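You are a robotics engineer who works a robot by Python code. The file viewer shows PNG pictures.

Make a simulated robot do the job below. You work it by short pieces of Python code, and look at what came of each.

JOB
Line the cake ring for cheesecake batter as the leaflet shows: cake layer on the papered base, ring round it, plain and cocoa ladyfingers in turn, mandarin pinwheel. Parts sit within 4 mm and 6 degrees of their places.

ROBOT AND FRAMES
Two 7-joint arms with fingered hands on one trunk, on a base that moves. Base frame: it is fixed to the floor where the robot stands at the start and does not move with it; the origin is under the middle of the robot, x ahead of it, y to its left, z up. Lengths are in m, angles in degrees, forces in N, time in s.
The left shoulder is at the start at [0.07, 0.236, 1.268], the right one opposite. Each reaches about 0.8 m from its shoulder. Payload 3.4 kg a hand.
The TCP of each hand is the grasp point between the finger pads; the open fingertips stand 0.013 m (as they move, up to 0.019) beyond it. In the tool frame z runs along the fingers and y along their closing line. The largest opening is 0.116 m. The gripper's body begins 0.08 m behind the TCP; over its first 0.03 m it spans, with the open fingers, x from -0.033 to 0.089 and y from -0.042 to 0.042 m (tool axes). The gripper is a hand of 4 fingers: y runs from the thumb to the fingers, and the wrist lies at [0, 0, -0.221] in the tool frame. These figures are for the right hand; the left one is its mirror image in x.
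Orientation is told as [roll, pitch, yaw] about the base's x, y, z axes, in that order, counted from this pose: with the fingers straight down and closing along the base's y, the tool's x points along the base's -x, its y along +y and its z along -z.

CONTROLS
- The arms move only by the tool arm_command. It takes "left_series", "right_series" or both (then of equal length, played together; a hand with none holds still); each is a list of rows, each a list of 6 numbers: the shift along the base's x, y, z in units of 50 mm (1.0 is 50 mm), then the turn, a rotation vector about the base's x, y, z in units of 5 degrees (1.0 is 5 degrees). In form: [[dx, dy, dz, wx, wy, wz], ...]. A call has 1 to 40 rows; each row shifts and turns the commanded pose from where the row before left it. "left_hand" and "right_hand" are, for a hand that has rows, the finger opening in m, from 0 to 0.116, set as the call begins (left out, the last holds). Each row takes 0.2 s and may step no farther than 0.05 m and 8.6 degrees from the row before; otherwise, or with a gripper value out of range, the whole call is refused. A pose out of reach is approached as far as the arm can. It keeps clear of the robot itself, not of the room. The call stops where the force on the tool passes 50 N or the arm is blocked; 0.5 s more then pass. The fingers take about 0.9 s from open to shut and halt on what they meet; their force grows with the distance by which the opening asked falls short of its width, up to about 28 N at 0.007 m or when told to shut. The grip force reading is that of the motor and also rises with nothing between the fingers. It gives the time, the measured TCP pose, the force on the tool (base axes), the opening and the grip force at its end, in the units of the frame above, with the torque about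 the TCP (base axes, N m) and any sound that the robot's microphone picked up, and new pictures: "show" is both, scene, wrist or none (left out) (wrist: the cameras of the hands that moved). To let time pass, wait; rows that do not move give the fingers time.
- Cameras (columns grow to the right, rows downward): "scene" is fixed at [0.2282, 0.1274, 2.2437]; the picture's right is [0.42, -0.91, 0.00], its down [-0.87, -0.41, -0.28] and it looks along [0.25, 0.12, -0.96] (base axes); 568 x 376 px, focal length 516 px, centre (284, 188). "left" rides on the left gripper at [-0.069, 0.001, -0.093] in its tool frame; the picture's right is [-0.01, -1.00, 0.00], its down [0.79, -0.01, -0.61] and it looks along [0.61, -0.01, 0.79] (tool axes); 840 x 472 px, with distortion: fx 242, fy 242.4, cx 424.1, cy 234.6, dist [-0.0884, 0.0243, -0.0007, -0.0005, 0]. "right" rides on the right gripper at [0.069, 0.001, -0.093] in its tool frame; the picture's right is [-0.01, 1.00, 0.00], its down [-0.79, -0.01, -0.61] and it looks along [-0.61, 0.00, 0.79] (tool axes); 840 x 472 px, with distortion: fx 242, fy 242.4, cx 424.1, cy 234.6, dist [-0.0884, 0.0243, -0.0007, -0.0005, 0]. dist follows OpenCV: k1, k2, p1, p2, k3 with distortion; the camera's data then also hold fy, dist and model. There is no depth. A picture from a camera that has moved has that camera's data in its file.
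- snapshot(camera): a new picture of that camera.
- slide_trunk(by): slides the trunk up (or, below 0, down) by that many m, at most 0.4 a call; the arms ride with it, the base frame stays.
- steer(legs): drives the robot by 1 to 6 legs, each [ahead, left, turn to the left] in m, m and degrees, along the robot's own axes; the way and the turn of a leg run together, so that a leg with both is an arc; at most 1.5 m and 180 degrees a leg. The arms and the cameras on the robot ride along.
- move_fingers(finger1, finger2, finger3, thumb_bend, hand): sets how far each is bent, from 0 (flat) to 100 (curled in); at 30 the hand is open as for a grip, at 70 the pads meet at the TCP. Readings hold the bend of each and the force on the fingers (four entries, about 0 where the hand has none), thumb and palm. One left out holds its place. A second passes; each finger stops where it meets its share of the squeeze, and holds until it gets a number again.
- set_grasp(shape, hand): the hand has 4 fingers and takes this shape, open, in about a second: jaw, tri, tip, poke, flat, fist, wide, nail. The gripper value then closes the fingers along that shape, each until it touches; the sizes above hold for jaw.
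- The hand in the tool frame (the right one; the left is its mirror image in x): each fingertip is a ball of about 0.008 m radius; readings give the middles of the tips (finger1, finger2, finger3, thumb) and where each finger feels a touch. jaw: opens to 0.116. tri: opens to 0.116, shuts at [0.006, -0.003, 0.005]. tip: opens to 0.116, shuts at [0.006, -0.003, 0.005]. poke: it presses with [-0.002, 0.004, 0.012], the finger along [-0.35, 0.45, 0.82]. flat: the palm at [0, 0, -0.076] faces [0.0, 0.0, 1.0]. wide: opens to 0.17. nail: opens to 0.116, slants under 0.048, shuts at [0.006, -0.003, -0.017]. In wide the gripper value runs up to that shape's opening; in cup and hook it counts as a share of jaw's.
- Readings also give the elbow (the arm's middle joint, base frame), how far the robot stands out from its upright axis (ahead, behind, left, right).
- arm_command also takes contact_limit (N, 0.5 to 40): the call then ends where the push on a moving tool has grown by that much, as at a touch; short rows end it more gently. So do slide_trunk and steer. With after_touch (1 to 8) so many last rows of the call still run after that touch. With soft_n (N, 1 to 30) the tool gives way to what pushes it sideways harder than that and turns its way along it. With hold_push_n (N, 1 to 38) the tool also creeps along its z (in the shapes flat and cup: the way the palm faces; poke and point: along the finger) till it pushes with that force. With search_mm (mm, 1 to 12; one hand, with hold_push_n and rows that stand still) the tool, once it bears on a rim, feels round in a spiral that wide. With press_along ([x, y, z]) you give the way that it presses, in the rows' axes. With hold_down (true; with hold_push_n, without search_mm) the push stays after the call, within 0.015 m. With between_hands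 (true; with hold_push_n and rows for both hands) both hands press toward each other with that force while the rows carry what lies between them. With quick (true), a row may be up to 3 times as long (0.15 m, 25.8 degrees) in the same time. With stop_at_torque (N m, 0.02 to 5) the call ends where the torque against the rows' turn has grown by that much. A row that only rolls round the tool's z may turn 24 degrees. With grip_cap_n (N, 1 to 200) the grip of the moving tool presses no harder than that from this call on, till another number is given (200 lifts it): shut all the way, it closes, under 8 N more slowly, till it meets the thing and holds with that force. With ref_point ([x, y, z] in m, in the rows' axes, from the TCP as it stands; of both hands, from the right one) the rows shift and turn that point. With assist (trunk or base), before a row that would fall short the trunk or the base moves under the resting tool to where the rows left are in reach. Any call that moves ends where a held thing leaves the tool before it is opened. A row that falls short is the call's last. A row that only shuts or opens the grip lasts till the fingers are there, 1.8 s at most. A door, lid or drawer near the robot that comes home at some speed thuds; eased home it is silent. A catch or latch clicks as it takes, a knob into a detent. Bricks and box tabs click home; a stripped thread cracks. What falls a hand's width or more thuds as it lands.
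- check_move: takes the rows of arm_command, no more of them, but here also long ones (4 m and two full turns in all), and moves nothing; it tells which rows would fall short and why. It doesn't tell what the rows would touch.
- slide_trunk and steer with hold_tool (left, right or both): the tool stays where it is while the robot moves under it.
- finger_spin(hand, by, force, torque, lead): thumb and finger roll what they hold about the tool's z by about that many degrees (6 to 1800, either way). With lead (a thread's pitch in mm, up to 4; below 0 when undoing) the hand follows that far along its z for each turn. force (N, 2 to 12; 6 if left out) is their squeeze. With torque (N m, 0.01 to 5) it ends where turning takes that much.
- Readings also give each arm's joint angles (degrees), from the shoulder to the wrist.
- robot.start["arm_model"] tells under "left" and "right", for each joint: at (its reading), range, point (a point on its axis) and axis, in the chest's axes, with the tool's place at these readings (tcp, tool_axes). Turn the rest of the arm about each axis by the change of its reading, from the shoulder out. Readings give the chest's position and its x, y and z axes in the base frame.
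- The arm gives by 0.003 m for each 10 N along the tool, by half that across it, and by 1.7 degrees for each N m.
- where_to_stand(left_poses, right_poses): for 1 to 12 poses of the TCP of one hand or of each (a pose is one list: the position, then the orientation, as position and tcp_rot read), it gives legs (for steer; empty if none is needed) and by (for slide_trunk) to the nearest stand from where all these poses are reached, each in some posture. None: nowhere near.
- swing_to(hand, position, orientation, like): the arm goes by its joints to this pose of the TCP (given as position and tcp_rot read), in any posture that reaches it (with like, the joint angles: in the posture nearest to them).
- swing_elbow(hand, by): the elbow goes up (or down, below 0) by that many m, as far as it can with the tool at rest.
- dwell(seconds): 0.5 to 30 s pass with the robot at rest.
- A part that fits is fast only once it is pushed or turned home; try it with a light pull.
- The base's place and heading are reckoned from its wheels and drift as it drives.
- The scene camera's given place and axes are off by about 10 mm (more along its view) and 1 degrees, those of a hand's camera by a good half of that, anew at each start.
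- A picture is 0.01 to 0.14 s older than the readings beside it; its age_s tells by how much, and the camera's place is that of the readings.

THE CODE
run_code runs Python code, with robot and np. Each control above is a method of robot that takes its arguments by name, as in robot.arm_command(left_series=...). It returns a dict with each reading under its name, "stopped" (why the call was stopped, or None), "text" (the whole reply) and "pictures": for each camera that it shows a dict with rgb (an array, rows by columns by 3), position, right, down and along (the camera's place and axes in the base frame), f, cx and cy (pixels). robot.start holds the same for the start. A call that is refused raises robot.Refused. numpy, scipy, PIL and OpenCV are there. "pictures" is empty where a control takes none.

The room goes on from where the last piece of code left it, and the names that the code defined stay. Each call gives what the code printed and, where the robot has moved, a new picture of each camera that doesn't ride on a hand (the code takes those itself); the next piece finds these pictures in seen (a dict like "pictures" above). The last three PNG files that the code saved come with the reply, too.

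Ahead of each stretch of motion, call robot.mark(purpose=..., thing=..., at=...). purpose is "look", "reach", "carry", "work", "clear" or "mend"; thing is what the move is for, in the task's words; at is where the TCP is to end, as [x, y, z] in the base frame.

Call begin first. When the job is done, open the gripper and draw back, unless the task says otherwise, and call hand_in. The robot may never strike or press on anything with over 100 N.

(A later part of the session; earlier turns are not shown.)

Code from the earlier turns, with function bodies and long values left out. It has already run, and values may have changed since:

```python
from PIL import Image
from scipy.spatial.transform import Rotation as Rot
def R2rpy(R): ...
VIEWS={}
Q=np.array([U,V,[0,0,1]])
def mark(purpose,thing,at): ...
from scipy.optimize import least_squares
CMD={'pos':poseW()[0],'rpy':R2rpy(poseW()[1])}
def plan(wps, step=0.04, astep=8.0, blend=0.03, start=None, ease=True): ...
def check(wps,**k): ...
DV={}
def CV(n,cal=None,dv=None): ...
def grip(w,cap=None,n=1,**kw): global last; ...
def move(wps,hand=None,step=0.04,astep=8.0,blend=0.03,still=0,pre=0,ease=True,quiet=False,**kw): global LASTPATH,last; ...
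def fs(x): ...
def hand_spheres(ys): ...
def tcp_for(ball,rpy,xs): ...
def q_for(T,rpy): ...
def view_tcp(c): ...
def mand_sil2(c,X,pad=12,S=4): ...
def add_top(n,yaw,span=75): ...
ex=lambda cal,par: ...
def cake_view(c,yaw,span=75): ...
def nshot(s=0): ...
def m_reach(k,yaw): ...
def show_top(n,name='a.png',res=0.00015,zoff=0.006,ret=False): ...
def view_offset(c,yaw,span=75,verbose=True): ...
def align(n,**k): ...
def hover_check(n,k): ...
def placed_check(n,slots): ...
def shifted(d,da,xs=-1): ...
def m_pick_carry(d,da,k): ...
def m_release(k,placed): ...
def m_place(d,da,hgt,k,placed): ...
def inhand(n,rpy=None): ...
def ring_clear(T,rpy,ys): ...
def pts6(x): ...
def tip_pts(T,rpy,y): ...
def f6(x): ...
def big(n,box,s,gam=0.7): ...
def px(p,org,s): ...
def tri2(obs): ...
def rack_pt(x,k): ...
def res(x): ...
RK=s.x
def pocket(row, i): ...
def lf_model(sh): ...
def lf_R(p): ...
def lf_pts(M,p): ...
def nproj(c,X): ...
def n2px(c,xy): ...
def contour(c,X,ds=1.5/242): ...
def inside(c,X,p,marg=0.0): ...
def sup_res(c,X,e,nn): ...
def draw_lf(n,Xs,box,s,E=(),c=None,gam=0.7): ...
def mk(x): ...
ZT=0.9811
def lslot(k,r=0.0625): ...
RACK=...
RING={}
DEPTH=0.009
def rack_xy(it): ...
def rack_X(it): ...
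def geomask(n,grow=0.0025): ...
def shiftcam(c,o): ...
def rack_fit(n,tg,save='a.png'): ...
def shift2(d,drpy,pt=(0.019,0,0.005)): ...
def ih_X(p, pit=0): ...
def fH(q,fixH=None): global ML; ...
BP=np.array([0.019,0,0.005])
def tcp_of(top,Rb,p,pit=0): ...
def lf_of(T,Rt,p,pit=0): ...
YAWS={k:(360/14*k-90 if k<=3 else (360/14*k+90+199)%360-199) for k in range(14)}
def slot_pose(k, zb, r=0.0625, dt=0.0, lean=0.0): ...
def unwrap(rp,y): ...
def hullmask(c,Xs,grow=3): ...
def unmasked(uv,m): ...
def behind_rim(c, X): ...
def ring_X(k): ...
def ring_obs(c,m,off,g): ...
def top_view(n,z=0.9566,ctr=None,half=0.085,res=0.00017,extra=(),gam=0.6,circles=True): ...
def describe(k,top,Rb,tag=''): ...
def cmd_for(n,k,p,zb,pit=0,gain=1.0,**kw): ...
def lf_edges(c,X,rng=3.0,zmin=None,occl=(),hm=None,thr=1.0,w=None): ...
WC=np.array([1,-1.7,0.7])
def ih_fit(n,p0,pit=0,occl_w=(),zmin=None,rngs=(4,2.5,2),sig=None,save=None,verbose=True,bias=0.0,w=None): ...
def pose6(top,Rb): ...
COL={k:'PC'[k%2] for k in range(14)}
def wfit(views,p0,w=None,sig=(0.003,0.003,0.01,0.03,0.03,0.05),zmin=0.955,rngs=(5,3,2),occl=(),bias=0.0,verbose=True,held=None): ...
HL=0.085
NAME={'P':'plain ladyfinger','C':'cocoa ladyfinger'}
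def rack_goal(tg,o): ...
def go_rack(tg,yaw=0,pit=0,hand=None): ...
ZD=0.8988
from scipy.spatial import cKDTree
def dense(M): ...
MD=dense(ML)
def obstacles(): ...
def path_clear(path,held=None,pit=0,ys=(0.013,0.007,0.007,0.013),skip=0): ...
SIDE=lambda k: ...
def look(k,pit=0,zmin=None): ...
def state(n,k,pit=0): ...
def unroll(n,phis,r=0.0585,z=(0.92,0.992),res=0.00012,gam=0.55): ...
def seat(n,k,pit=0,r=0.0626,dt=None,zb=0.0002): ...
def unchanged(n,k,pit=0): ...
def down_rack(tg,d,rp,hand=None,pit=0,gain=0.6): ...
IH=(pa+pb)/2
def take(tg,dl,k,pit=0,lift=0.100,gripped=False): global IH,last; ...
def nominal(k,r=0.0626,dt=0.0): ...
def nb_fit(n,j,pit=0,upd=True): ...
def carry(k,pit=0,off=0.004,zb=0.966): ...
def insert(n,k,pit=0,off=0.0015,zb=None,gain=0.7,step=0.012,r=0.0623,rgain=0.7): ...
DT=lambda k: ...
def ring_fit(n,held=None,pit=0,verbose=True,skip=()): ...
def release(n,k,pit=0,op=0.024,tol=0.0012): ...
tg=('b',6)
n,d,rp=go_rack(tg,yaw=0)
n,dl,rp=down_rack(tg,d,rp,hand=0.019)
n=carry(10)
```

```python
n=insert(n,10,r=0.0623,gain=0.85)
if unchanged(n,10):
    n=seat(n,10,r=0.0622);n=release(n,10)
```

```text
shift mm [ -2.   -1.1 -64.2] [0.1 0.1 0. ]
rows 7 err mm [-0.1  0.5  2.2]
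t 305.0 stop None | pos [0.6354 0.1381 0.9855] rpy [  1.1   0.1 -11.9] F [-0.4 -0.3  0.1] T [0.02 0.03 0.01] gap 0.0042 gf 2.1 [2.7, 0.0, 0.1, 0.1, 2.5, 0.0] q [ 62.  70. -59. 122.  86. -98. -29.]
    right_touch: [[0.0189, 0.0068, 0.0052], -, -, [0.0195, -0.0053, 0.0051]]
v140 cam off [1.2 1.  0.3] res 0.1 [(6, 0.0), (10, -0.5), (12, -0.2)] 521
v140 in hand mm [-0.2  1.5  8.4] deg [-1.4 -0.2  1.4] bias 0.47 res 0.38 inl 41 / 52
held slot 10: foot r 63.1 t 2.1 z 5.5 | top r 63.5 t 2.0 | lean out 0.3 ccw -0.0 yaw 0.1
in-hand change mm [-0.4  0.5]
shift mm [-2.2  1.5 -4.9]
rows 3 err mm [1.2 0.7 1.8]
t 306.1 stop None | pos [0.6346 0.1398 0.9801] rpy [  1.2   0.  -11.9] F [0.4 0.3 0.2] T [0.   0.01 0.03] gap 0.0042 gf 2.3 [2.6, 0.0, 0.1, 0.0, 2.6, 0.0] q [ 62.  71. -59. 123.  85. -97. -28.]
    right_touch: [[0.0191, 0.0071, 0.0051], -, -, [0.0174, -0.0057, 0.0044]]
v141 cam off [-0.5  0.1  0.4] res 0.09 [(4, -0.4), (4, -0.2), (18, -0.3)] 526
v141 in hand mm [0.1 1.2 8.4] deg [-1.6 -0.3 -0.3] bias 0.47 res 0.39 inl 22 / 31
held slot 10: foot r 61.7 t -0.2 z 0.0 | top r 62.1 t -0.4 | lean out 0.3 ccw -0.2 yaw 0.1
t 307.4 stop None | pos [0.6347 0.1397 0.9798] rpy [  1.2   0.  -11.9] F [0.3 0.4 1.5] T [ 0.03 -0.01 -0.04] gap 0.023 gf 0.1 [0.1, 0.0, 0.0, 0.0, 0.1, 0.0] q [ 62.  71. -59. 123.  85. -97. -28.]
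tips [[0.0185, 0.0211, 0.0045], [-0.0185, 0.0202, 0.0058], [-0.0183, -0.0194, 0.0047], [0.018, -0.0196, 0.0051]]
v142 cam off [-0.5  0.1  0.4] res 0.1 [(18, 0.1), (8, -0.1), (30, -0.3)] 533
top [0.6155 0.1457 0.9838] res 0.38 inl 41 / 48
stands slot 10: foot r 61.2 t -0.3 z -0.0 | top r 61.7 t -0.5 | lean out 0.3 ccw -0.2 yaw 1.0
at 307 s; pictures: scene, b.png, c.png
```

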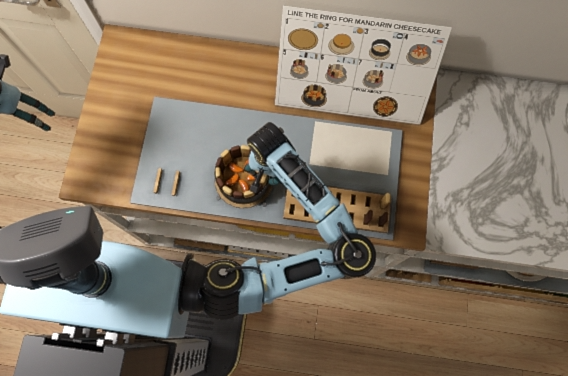

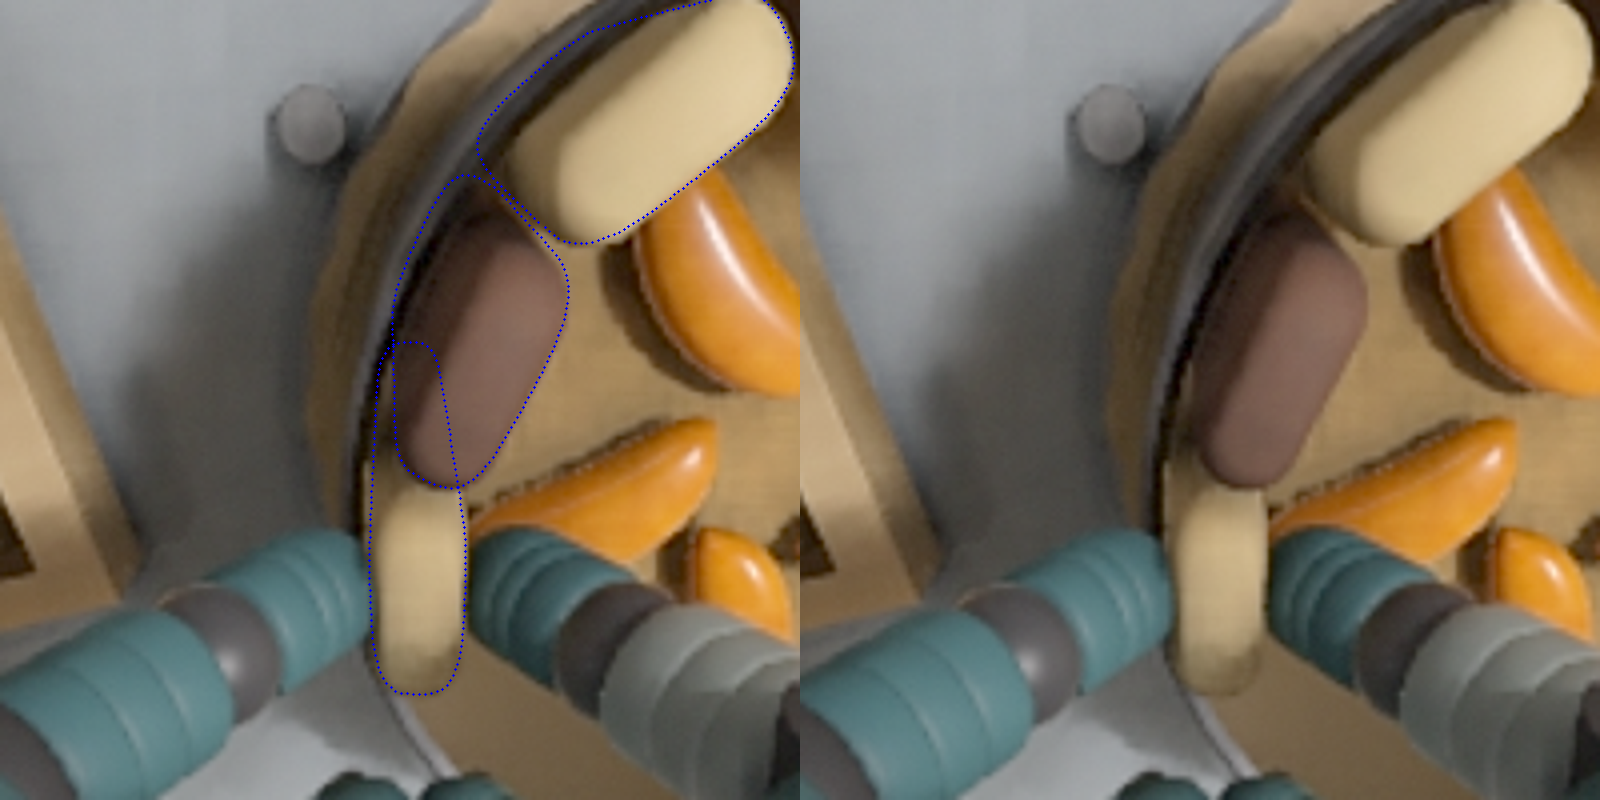

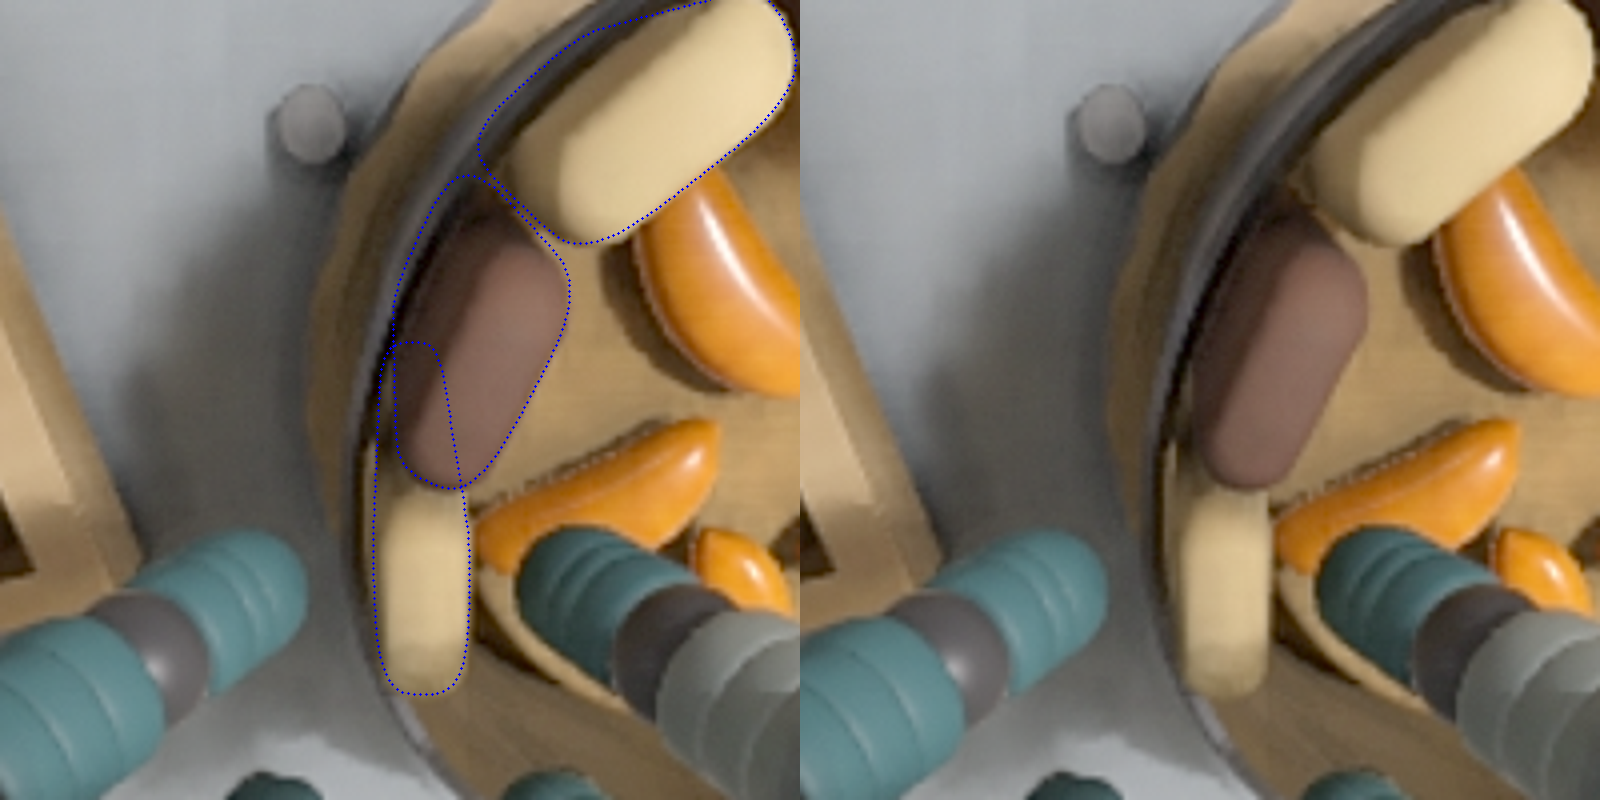

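```python
def hand_gap(k,pit,ys,extra=()):
    top,Rb=slot_pose(k,ZD);T,Rt=tcp_of(top,Rb,np.array([0,0,0.0095,0,0,0]),pit);H=hand_spheres(ys);X=T+H[:,:3]@Rt.T
    tr=cKDTree(np.vstack([lf_pts(MD,RING[j]) for j in RING]+[lf_pts(MD,nominal(j)) for j in extra]));dd=tr.query(X)[0]-H[:,3]
    return [round(dd[H[:,4]==i].min()*1000,1) for i in range(4)],ring_clear(T,R2rpy(Rt),ys)
shut=(0.0135,0.007,0.007,0.012);opn=(0.02,)*4
print(11,0,hand_gap(11,0,shut),hand_gap(11,0,opn))
for pit in (0,-20,-25,-30,-35,-40):
    print(12,pit,hand_gap(12,pit,shut,[11]),hand_gap(12,pit,opn,[11]),'| 13',hand_gap(13,pit,shut,[11,12]),hand_gap(13,pit,opn,[11,12]))
tg=('f',6);n,d,rp=go_rack(tg,yaw=0)
n,dl,rp=down_rack(tg,d,rp,hand=0.019)
n=take(tg,dl,11)
n=carry(11);nb_fit(n,10)
```

```text
11 0 ([np.float64(8.5), np.float64(20.0), np.float64(39.0), np.float64(11.8)], 8.4) ([np.float64(12.2), np.float64(14.3), np.float64(49.2), np.float64(17.3)], 11.0)
12 0 ([np.float64(9.1), np.float64(-3.5), np.float64(11.6), np.float64(11.2)], 8.4) ([np.float64(13.0), np.float64(-6.7), np.float64(24.4), np.float64(16.5)], 10.9) | 13 ([np.float64(9.1), np.float64(-6.6), np.float64(2.9), np.float64(11.2)], 8.3) ([np.float64(12.9), np.float64(-6.0), np.float64(14.6), np.float64(16.5)], 10.7)
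12 -20 ([np.float64(9.1), np.float64(3.4), np.float64(14.4), np.float64(11.2)], 8.4) ([np.float64(13.0), np.float64(-1.0), np.float64(26.4), np.float64(16.5)], 10.9) | 13 ([np.float64(9.1), np.float64(-4.0), np.float64(4.1), np.float64(11.2)], 8.3) ([np.float64(12.9), np.float64(-0.6), np.float64(15.2), np.float64(16.5)], 10.7)
12 -25 ([np.float64(9.1), np.float64(5.9), np.float64(16.0), np.float64(11.2)], 8.4) ([np.float64(13.0), np.float64(2.0), np.float64(27.5), np.float64(16.5)], 10.9) | 13 ([np.float64(9.1), np.float64(-1.2), np.float64(5.2), np.float64(11.2)], 8.3) ([np.float64(12.9), np.float64(2.3), np.float64(15.7), np.float64(16.5)], 10.7)
12 -30 ([np.float64(9.1), np.float64(8.6), np.float64(17.9), np.float64(11.2)], 8.4) ([np.float64(13.0), np.float64(5.3), np.float64(28.9), np.float64(16.5)], 10.9) | 13 ([np.float64(9.1), np.float64(1.6), np.float64(6.6), np.float64(11.2)], 8.3) ([np.float64(12.9), np.float64(4.6), np.float64(16.4), np.float64(16.5)], 10.7)
12 -35 ([np.float64(9.1), np.float64(11.4), np.float64(20.0), np.float64(11.2)], 8.4) ([np.float64(13.0), np.float64(8.6), np.float64(30.5), np.float64(16.5)], 10.9) | 13 ([np.float64(9.1), np.float64(4.5), np.float64(8.3), np.float64(11.2)], 8.3) ([np.float64(12.9), np.float64(7.0), np.float64(17.2), np.float64(16.5)], 10.7)
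12 -40 ([np.float64(9.1), np.float64(14.4), np.float64(22.4), np.float64(11.2)], 8.4) ([np.float64(13.0), np.float64(11.9), np.float64(32.3), np.float64(16.5)], 10.9) | 13 ([np.float64(9.1), np.float64(7.1), np.float64(9.9), np.float64(11.2)], 8.3) ([np.float64(12.9), np.float64(9.5), np.float64(18.3), np.float64(16.5)], 10.7)
rows 10 err mm [ 2.  -0.7  0.9]
t 310.0 stop None | pos [ 0.5812 -0.1387  1.005 ] rpy [-0.1 -0.2 -0.2] F [ 0.3 -0.9 -0.3] T [-0.01  0.    0.02] gap 0.0221 gf 0.0 [0.1, 0.0, 0.0, 0.0, 0.0, 0.1] q [ 60. 104. -62. 100.  97. -87. -92.]
v143 cam off [-0.7  0.3 -0.1] res 0.19 [(('f', 6), 75), (('f', 7), 43), (('b', 7), 19)] target off [-0. -0.] | to go mm [ -1.1   0.8 -28.3] rpy [ 0.  -0.2 -0.2]
rows 4 err mm [-0.5  1.5 -0. ]
t 311.3 stop None | pos [ 0.5781 -0.1363  0.9762] rpy [ 0.  -0.1 -0.1] F [-0.9 -0.9 -0.3] T [-0.02 -0.03 -0.01] gap 0.0206 gf 0.1 [0.1, 0.0, 0.0, 0.0, 0.0, 0.0] q [ 58. 105. -66. 101.  96. -82. -92.]
v144 cam off [-0.7  1.3  0. ] res 0.34 [(('f', 6), 69), (('f', 7), 39)] target off [-0.2 -0.1] | to go mm [ 0.6 -0.7  0.6] rpy [ 0.1 -0.1 -0.1]
biscuit from pinch (along, across, up) mm [ 0.6 -0.7  0.6]
t 312.6 stop None | pos [ 0.578  -0.1363  0.9761] rpy [ 0.  -0.1 -0.1] F [ 1.   0.3 -0.9] T [-0.02  0.01 -0.04] gap 0.0072 gf 0.0 [0.1, 0.0, 0.0, 0.0, 0.0, 0.0] q [ 58. 105. -66. 101.  96. -82. -92.]
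tips [[0.0185, 0.014, 0.0051], [-0.0193, 0.009, 0.005], [-0.0188, -0.0062, 0.0057], [0.0182, -0.0141, 0.0039]]
t 313.2 stop None | pos [ 0.5781 -0.1365  0.9761] rpy [ 0.  -0.1 -0.1] F [-0.3  0.3 -0.7] T [0.02 0.   0.  ] gap 0.0057 gf 2.5 [1.5, 0.1, 0.0, 0.0, 1.7, 0.0] q [ 58. 105. -66. 101.  96. -82. -92.]
    right_touch: [[0.0195, 0.005, 0.0038], -, -, [0.0186, -0.0069, 0.0055]]
rows 5 err mm [-0.9 -0.1 -0.2]
t 314.7 stop None | pos [ 0.5777 -0.1379  1.076 ] rpy [ 0.  -0.2 -0.1] F [-0.3  0.4  1.2] T [ 0.03 -0.01 -0.01] gap 0.0045 gf 1.6 [2.0, 0.1, 0.0, 0.1, 2.1, 0.1] q [  62.  103.  -51.   98.   98. -101.  -92.]
    right_touch: [[0.0191, 0.0059, 0.0051], -, -, [0.0195, -0.0054, 0.0047]]
[[0.019, 0.0119, 0.0047], [-0.0191, 0.0083, 0.0042], [-0.0188, -0.0054, 0.0045], [0.0174, -0.0138, 0.0051]]
v145 in hand mm [ 0.4 -0.4  9.5] deg [-0.5  0.1  0.7] bias 0.5 res 0.18 inl 95 / 99
clear mm: hand-biscuits 54.9 held-biscuits 4.7 held-ring 9.0
rows 10 err mm [0.3 0.5 2.2]
t 317.3 stop None | pos [0.6655 0.15   1.0487] rpy [ 0.5 -0.1 11.9] F [1.2 0.5 0. ] T [0.01 0.04 0.01] gap 0.0045 gf 1.6 [1.9, 0.1, 0.0, 0.0, 2.0, 0.0] q [  75.   62.  -60.  114.   90. -107.  -52.]
    right_touch: [[0.0188, 0.005, 0.0048], -, -, [0.0192, -0.0055, 0.0052]]
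v146 cam off [0.5 1.3 0. ] res 0.1 [(14, 0.4), (23, -0.1)] 369
v146 in hand mm [ 0.3 -0.4  9.5] deg [-0.7  0.1 -0.7] bias 0.48 res 0.25 inl 60 / 66
held slot 11: foot r 61.2 t 3.7 z 69.9 | top r 61.1 t 3.6 | lean out -0.1 ccw -0.1 yaw -0.4
neighbour (41 pts) slot 10: foot r 61.3 t 0.3 z -0.0 | top r 61.8 t 0.1 | lean out 0.3 ccw -0.2 yaw 1.6
at 317 s; pictures: scene, a.png, b.png
```

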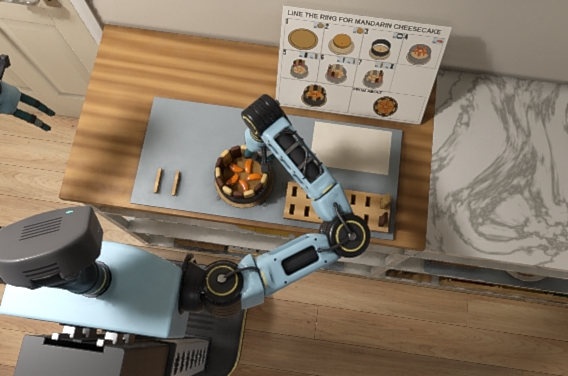

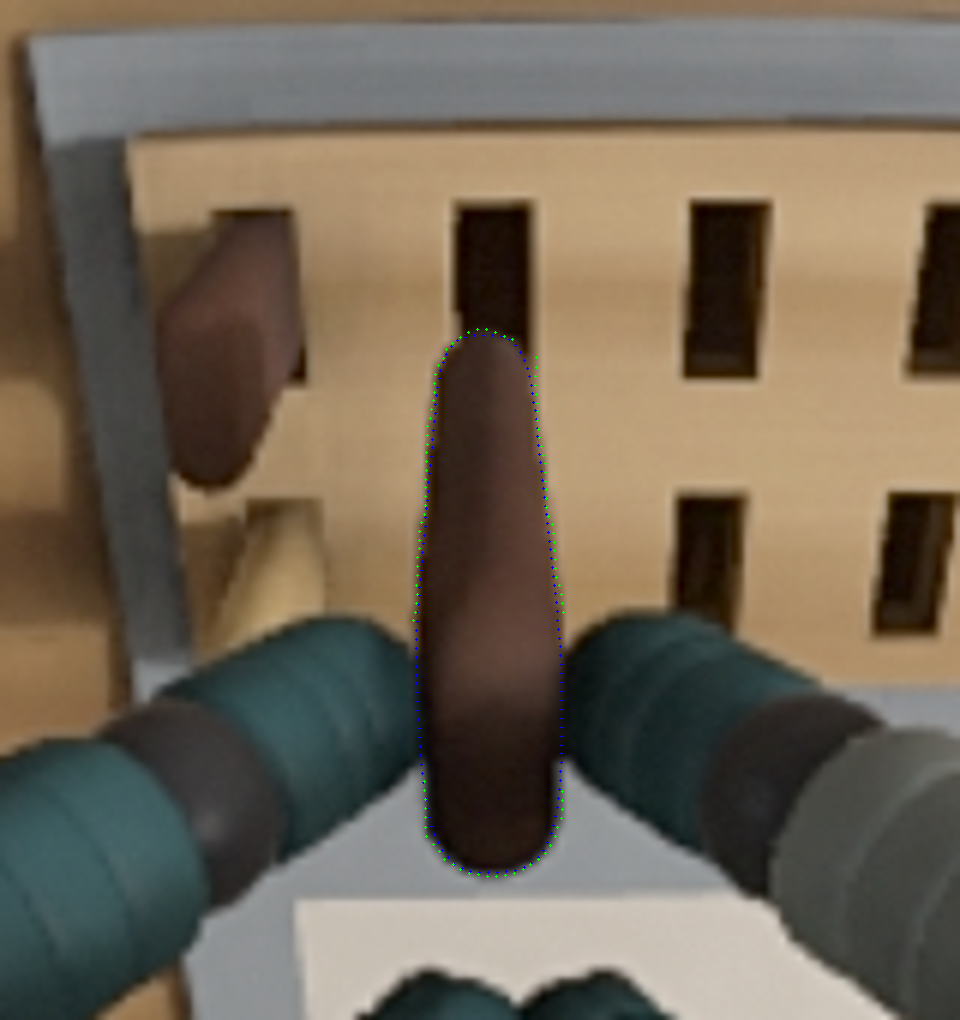

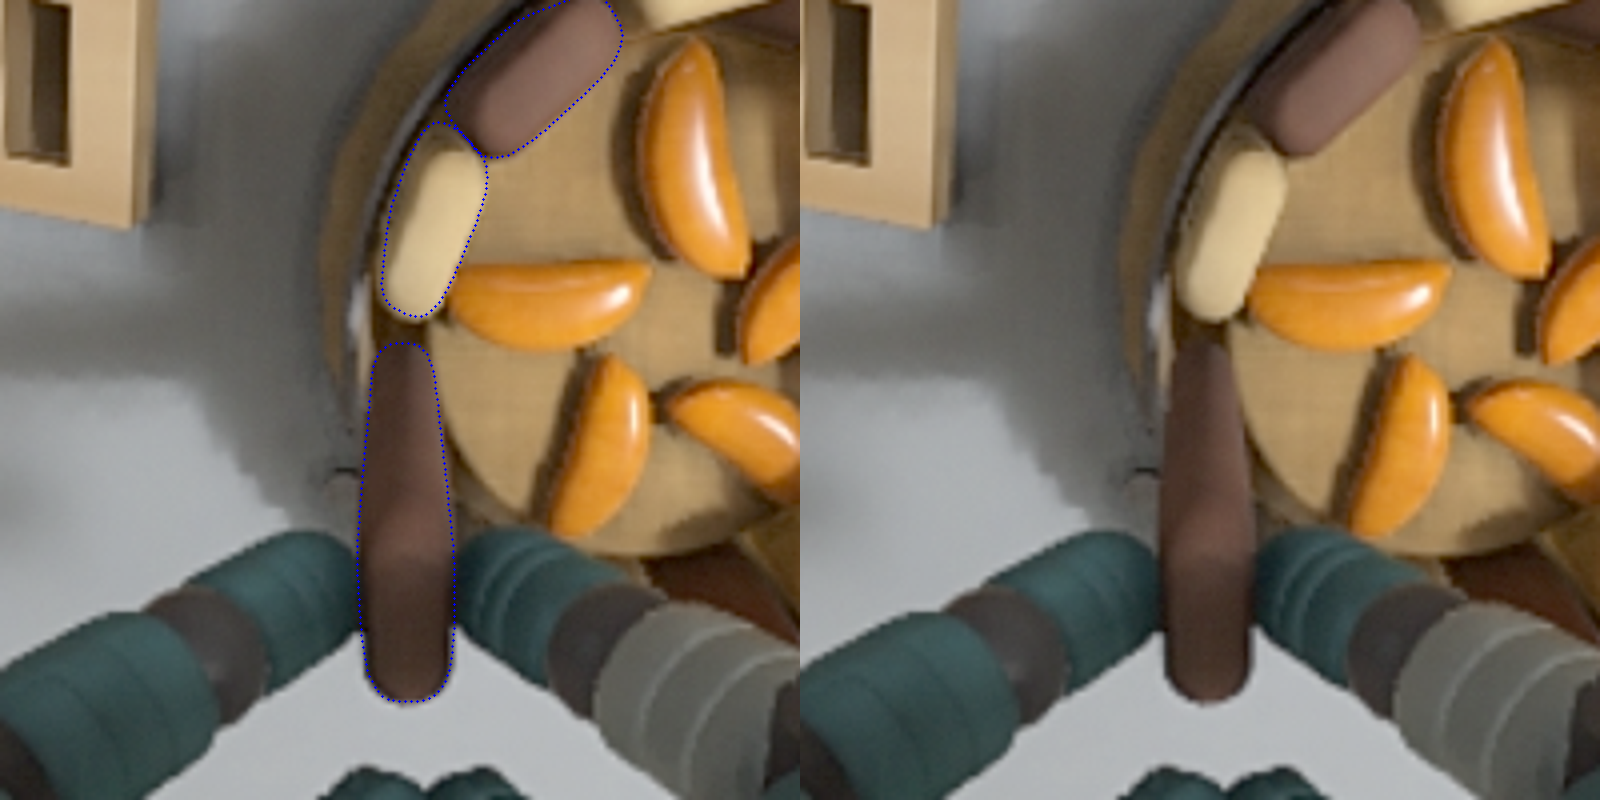

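```python
n=insert(n,11,r=0.0622,gain=0.8)
if unchanged(n,11):
    n=seat(n,11,r=0.0623);n=release(n,11)
```

```text
shift mm [ -2.3  -1.6 -65.9] [0.3 0.1 0.3]
rows 7 err mm [-0.2  1.4  2.6]
t 319.1 stop None | pos [0.6627 0.1493 0.9832] rpy [ 1.1 -0.1 12.4] F [0.9 0.6 0.3] T [0.02 0.   0.01] gap 0.0045 gf 2.2 [2.1, 0.0, 0.0, 0.0, 2.0, 0.0] q [ 67.  65. -64. 116.  84. -98. -54.]
    right_touch: [[0.0182, 0.0056, 0.0055], -, -, [0.0192, -0.0061, 0.0052]]
v147 cam off [-0.4  0.9  0.5] res 0.12 [(3, 0.9), (3, -0.1), (14, -0.4)] 505
v147 in hand mm [ 0.5 -0.9  9.6] deg [1.1 0.1 2.2] bias 0.01 res 0.24 inl 19 / 21
held slot 11: foot r 61.8 t 1.6 z 3.9 | top r 62.7 t 1.6 | lean out 0.6 ccw -0.0 yaw 0.2
in-hand change mm [ 0.3 -0.3]
shift mm [-2.  -0.9 -3.3]
rows 3 err mm [-0.1  1.8  1. ]
t 320.0 stop None | pos [0.6609 0.1488 0.9783] rpy [ 1.1 -0.1 12.4] F [-0.7  1.2 -0.7] T [0.02 0.   0.01] gap 0.0045 gf 1.7 [2.0, 0.0, 0.1, 0.0, 2.0, 0.0] q [ 66.  65. -64. 116.  84. -98. -54.]
    right_touch: [[0.0192, 0.0051, 0.0047], -, -, [0.0193, -0.0062, 0.0044]]
v148 cam off [0.1 0.4 0.2] res 0.1 [(2, 0.5), (3, 0.2), (16, -0.3)] 534
v148 in hand mm [ 0.8 -0.6  9.5] deg [-0.6  0.1  1. ] bias 0.0 res 0.24 inl 24 / 26
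held slot 11: foot r 62.0 t -0.6 z 0.8 | top r 62.7 t -0.7 | lean out 0.5 ccw -0.1 yaw 0.2
t 321.0 stop None | pos [0.661  0.1486 0.9781] rpy [ 1.1 -0.1 12.4] F [ 0.1 -0.3  0.2] T [ 0.    0.04 -0.02] gap 0.0236 gf 0.1 [0.1, 0.0, 0.0, 0.0, 0.1, 0.0] q [ 66.  65. -64. 116.  84. -98. -54.]
tips [[0.0195, 0.0192, 0.0053], [-0.0186, 0.0179, 0.0051], [-0.0193, -0.02, 0.0049], [0.0178, -0.0213, 0.0054]]
v149 cam off [0.1 0.3 0. ] res 0.12 [(9, 0.7), (7, 0.3), (25, -0.3)] 549
top [0.6438 0.1447 0.9838] res 0.45 inl 19 / 26
stands slot 11: foot r 61.8 t 0.3 z 0.0 | top r 62.6 t 0.2 | lean out 0.5 ccw -0.1 yaw -0.1
at 321 s; pictures: scene, b.png, c.png
```

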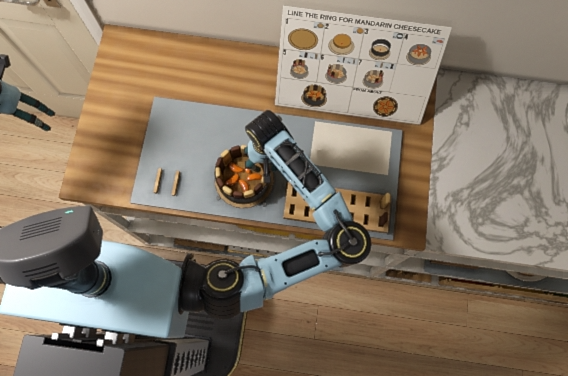

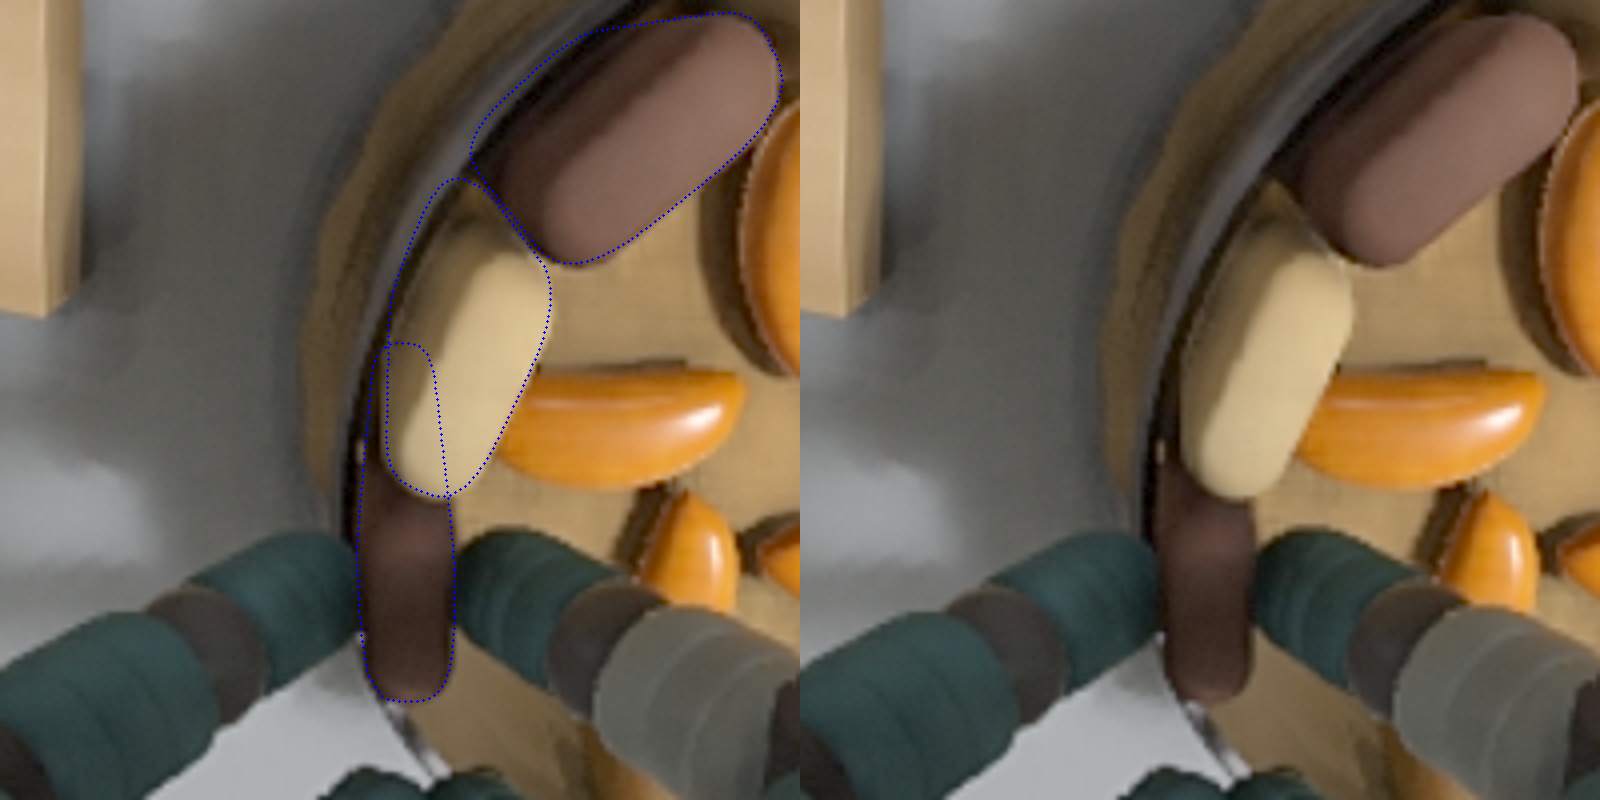

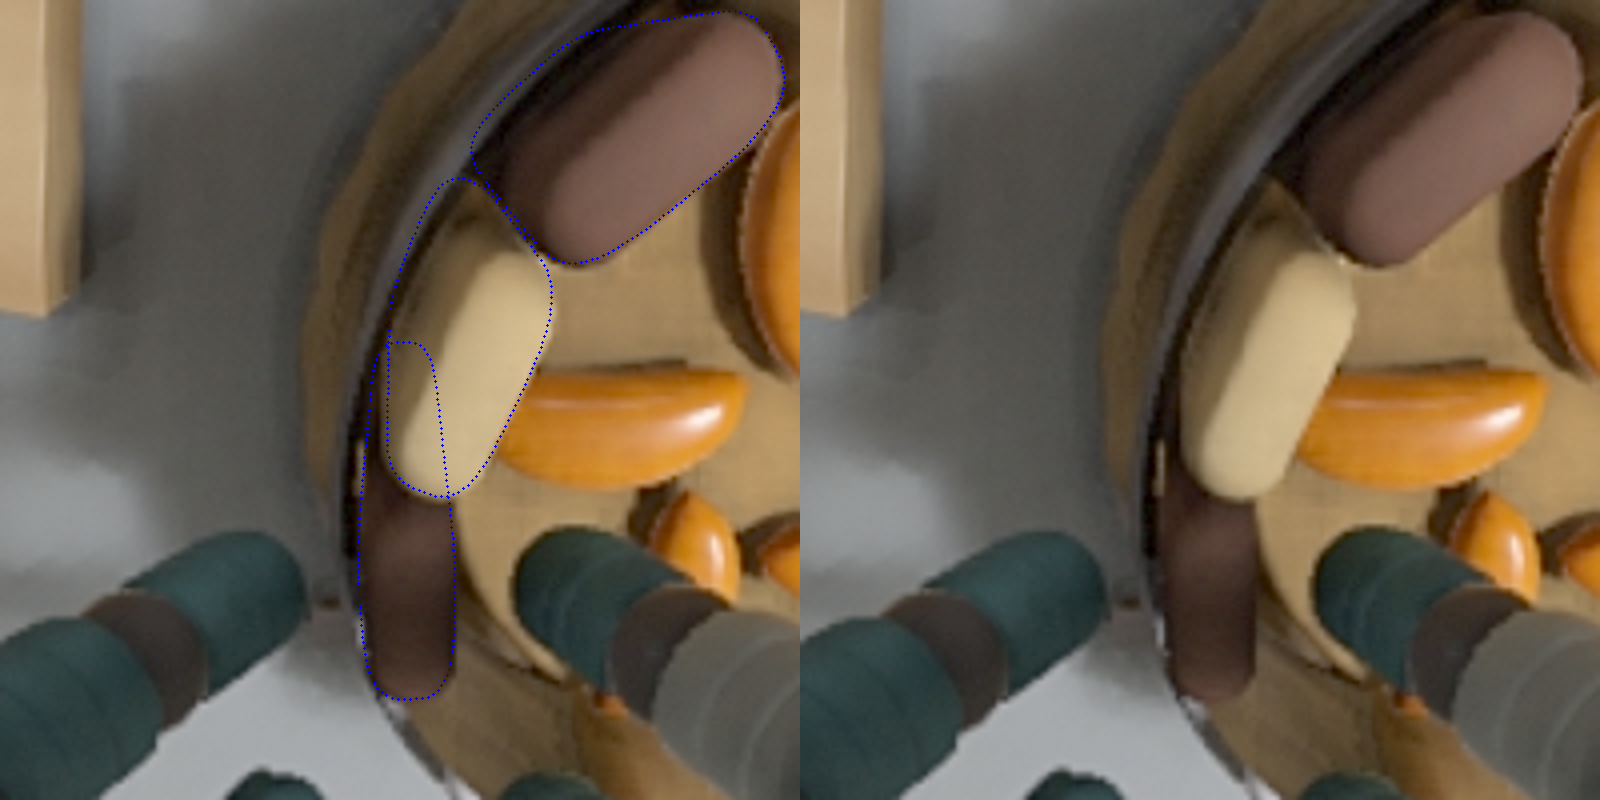

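```python
RING[11]=nominal(11,0.0622,-0.0002)
PIT=-37
for k in (12,13):
    o=[0,PIT,YAWS[k]];print(k,[q_for(tcp_for(np.r_[lslot(k),z],o,1),o) for z in (0.974,1.075)])
for it in (('b',7),('f',7)):
    o=[0,PIT,0];print(it,[q_for(tcp_for(np.r_[rack_xy(it),z],o,1),o) for z in (0.972,1.075)])
tg=('b',7);o=np.array([0.2,PIT,0.]);G=tcp_for(rack_goal(tg,o),o,1);Hh=G+[0,0,0.027];p0=CMD['pos'].copy();zt=max(p0[2]+0.048,Hh[2]+0.022)
wps=[([p0[0],p0[1],zt],CMD['rpy']),([Hh[0],Hh[1],zt],o),(Hh,o),(G,o)]
path_clear(plan(wps,0.04,8.4,0.022),ys=(0.02,)*4)
T12=tcp_for(np.r_[lslot(12),0.974],[0,PIT,YAWS[12]],1)
check(wps+[(G+[0,0,0.1],o),(T12+[0,0,0.1],[0,PIT,YAWS[12]]),(T12,[0,PIT,YAWS[12]])],step=0.06,astep=15)
```

```text
12 [(array([ 69.,  91., -77., 132.,  81., -47., -85.]), np.float64(0.0)), (array([ 82.,  90., -69., 131.,  96., -63., -85.]), np.float64(0.0))]
13 [(array([  65.,   81.,  -71.,  118.,  103.,  -55., -123.]), np.float64(0.0)), (array([  77.,   79.,  -64.,  117.,  110.,  -69., -117.]), np.float64(0.0))]
('b', 7) [(array([  81.,  118.,  -92.,  105.,  103.,  -44., -109.]), np.float64(0.0)), (array([  91.,  117.,  -80.,  104.,  101.,  -65., -104.]), np.float64(0.0))]
('f', 7) [(array([  85.,  128.,  -95.,  110.,  104.,  -46., -114.]), np.float64(0.0)), (array([  96.,  127.,  -81.,  110.,  102.,  -69., -108.]), np.float64(0.0))]
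clear mm: hand-biscuits 4.5 held-biscuits 9000.0 held-ring 9000.0
every row is in reach
right fingertips at the last pose, as now bent (base frame): [[0.577, 0.357, 0.976], [0.595, 0.381, 0.999], [0.627, 0.359, 0.999], [0.611, 0.334, 0.976]]
at 321 s; pictures: scene
```

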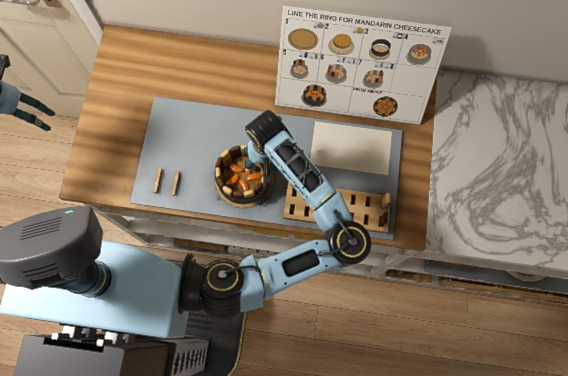

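```python
mark('reach',NAME['P'],G)
move(wps[:3],step=0.04,astep=8.4,blend=[0.022,0.022])
n=nshot();d,rp=rack_fit(n,tg);big(n,(200,0,840,360),2).save('b.png')
```

```text
rows 11 err mm [-0.2  0.1  3.1]
t 323.8 stop None | pos [ 0.6221 -0.1781  1.0176] rpy [  0.1 -37.3  -0.2] F [ 0.  -0.3  0.1] T [-0.01  0.01  0.02] gap 0.024 gf 0.0 [0.0, 0.1, 0.0, 0.0, 0.0, 0.1] q [  74.  120.  -83.  106.  107.  -45. -109.]
v150 cam off [ 1.7 -0.7 -0.7] res 0.24 [(('f', 7), 135), (('b', 7), 115)] target off [-1.  0.] | to go mm [ -2.8  -0.3 -29.3] rpy [  0.2 -37.3  -0.4]
at 324 s; pictures: scene, a.png, b.png
```

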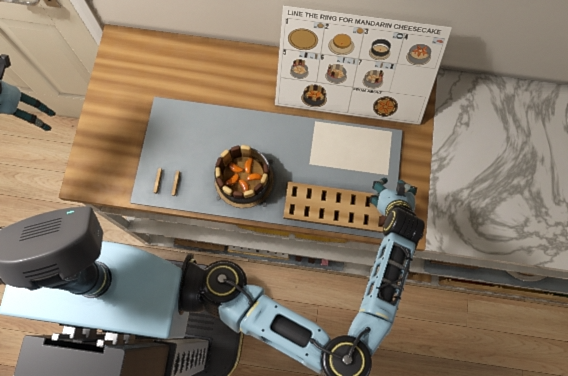

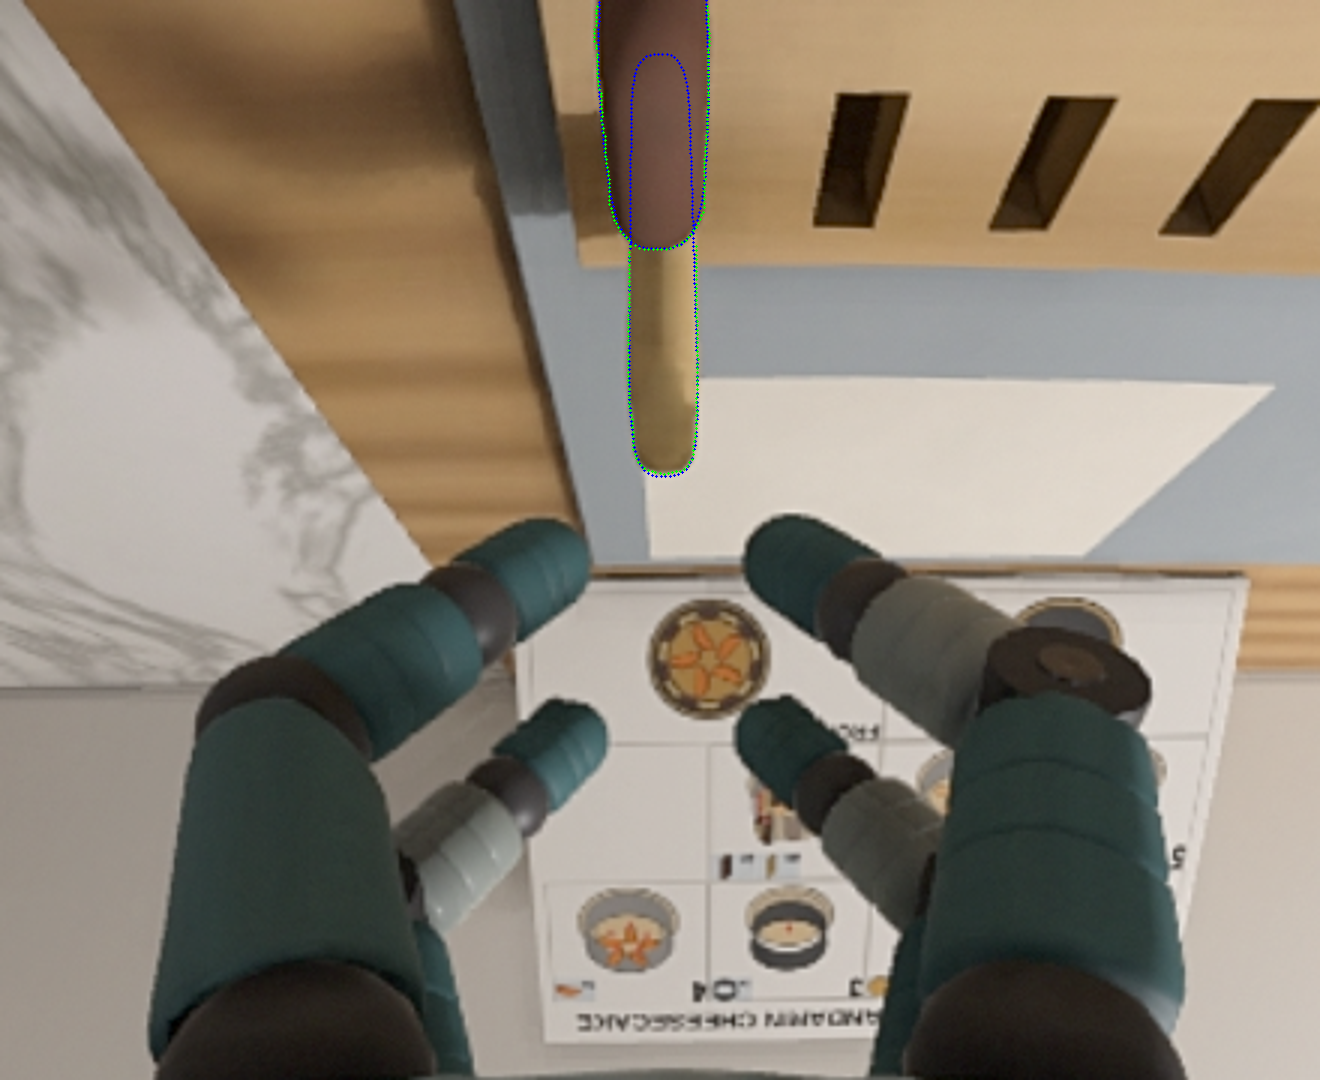

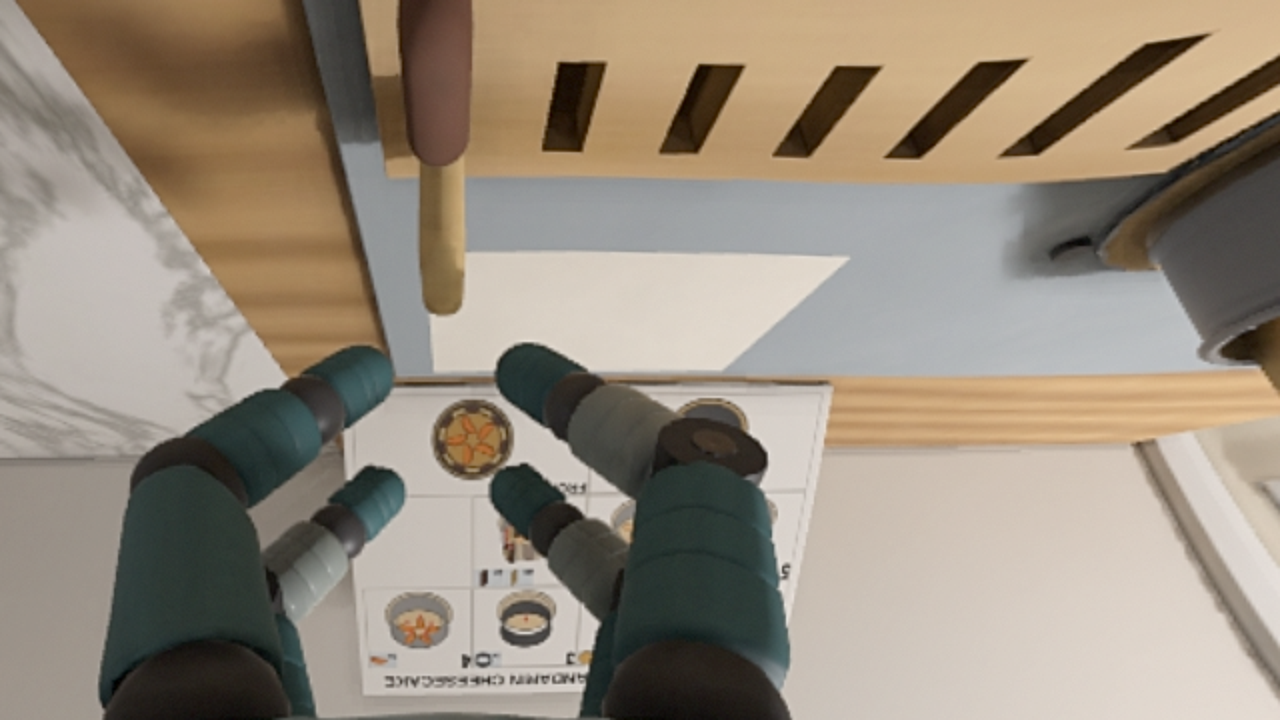

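```python
def pocket_X(it):
    p=pocket(*it);a,b=RK[5]/2,RK[6]/2;return np.array([[p[0]+sx*a,p[1]+sy*b,RK[7]] for sx,sy in((1,1),(1,-1),(-1,-1),(-1,1))])
def rack_fit(n,tg,save='a.png',rot=0.1):
    DV[n]=np.zeros(6);c0=CV(n);hm=geomask(n)
    its=sorted(RACK,key=lambda it:np.linalg.norm(rack_xy(it)-c0['position'][:2]));Xs={it:rack_X(it) for it in its}
    its=[it for it in its if ((Xs[it]-c0['position'])@c0['along']).min()>0.02]
    pk=[(r,i) for r in 'fb' for i in range(3,8) if (r,i) not in RACK and ((pocket_X((r,i))-c0['position'])@c0['along']).min()>0.02]
    o=np.zeros(6)
    for rng in (6,3.5,2):
        c=shiftcam(c0,o);O=[]
        for j,it in enumerate(its):
            e,nn=lf_edges(c,Xs[it],rng=rng,zmin=0.935,occl=[Xs[k] for k in its[:j]],hm=hm,thr=1.0)
            if len(e)>5: O.append((Xs[it],e,nn,0.3))
        for it in pk:
            e,nn=lf_edges(c,pocket_X(it),rng=rng,occl=[Xs[k] for k in its],hm=hm,thr=1.5,w=[-0.33]*3)
            if len(e)>5: O.append((pocket_X(it),e,nn,0.0))
        f=lambda o:np.concatenate([(sup_res(shiftcam(c0,o),X,e,nn)+b)*(1 if b else 0.5) for X,e,nn,b in O]+[o[:3]/0.001,np.tile(o[3:]/np.radians(rot),4)])
        s=least_squares(f,o,x_scale=0.001,loss='soft_l1',f_scale=rng/4);o=s.x
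    c=shiftcam(c0,o);T,Rt=view_tcp(c);ball=T+Rt@BP
    Tr=Q@VIEWS[n]['tcp'];Rr=Rot.from_rotvec(o[3:]).as_matrix();DV[n]=np.r_[o[3:],c['position']-(Tr+Rr@(c0['position']-Tr))]
    d=np.r_[rack_xy(tg),ZT-DEPTH]-ball
    print(n,'cam off',(o[:3]*1000).round(1),np.degrees(o[3:]).round(2),'res',np.median(np.abs(s.fun)).round(2),[len(e) for X,e,nn,b in O],'| to go mm',(d*1000).round(1),'rpy',R2rpy(Rt).round(1),'tcp-read',((T-Tr)*1000).round(1))
    if save: Image.fromarray(draw_lf(n,[X for X,e,nn,b in O],(330,0,730,240),4,E=[e for X,e,nn,b in O])).save(save)
    return d,R2rpy(Rt)
rack_fit(n,tg,rot=0.001);rack_fit(n,tg,rot=1);d,rp=rack_fit(n,tg)
```

```text
v150 cam off [ 0.7 -0.7 -0.2] [-0.  0.  0.] res 0.23 [136, 115, 129, 117, 107, 100] | to go mm [ -0.8  -0.3 -29.8] rpy [  0.2 -37.3  -0.4] tcp-read [ 0.9  0.6 -0.2]
v150 cam off [ 0.5 -0.3  0.8] [-0.29  0.11  0.03] res 0.18 [135, 116, 129, 116, 106, 100] | to go mm [ -0.5  -0.5 -30.6] rpy [ -0.2 -37.2  -0.1] tcp-read [0.6 0.9 0.6]
v150 cam off [ 0.4 -0.4  0.6] [-0.26  0.03  0.03] res 0.21 [132, 116, 129, 117, 106, 100] | to go mm [ -0.5  -0.5 -30.5] rpy [ -0.2 -37.3  -0.1] tcp-read [0.6 0.9 0.5]
at 324 s; pictures: a.png
```

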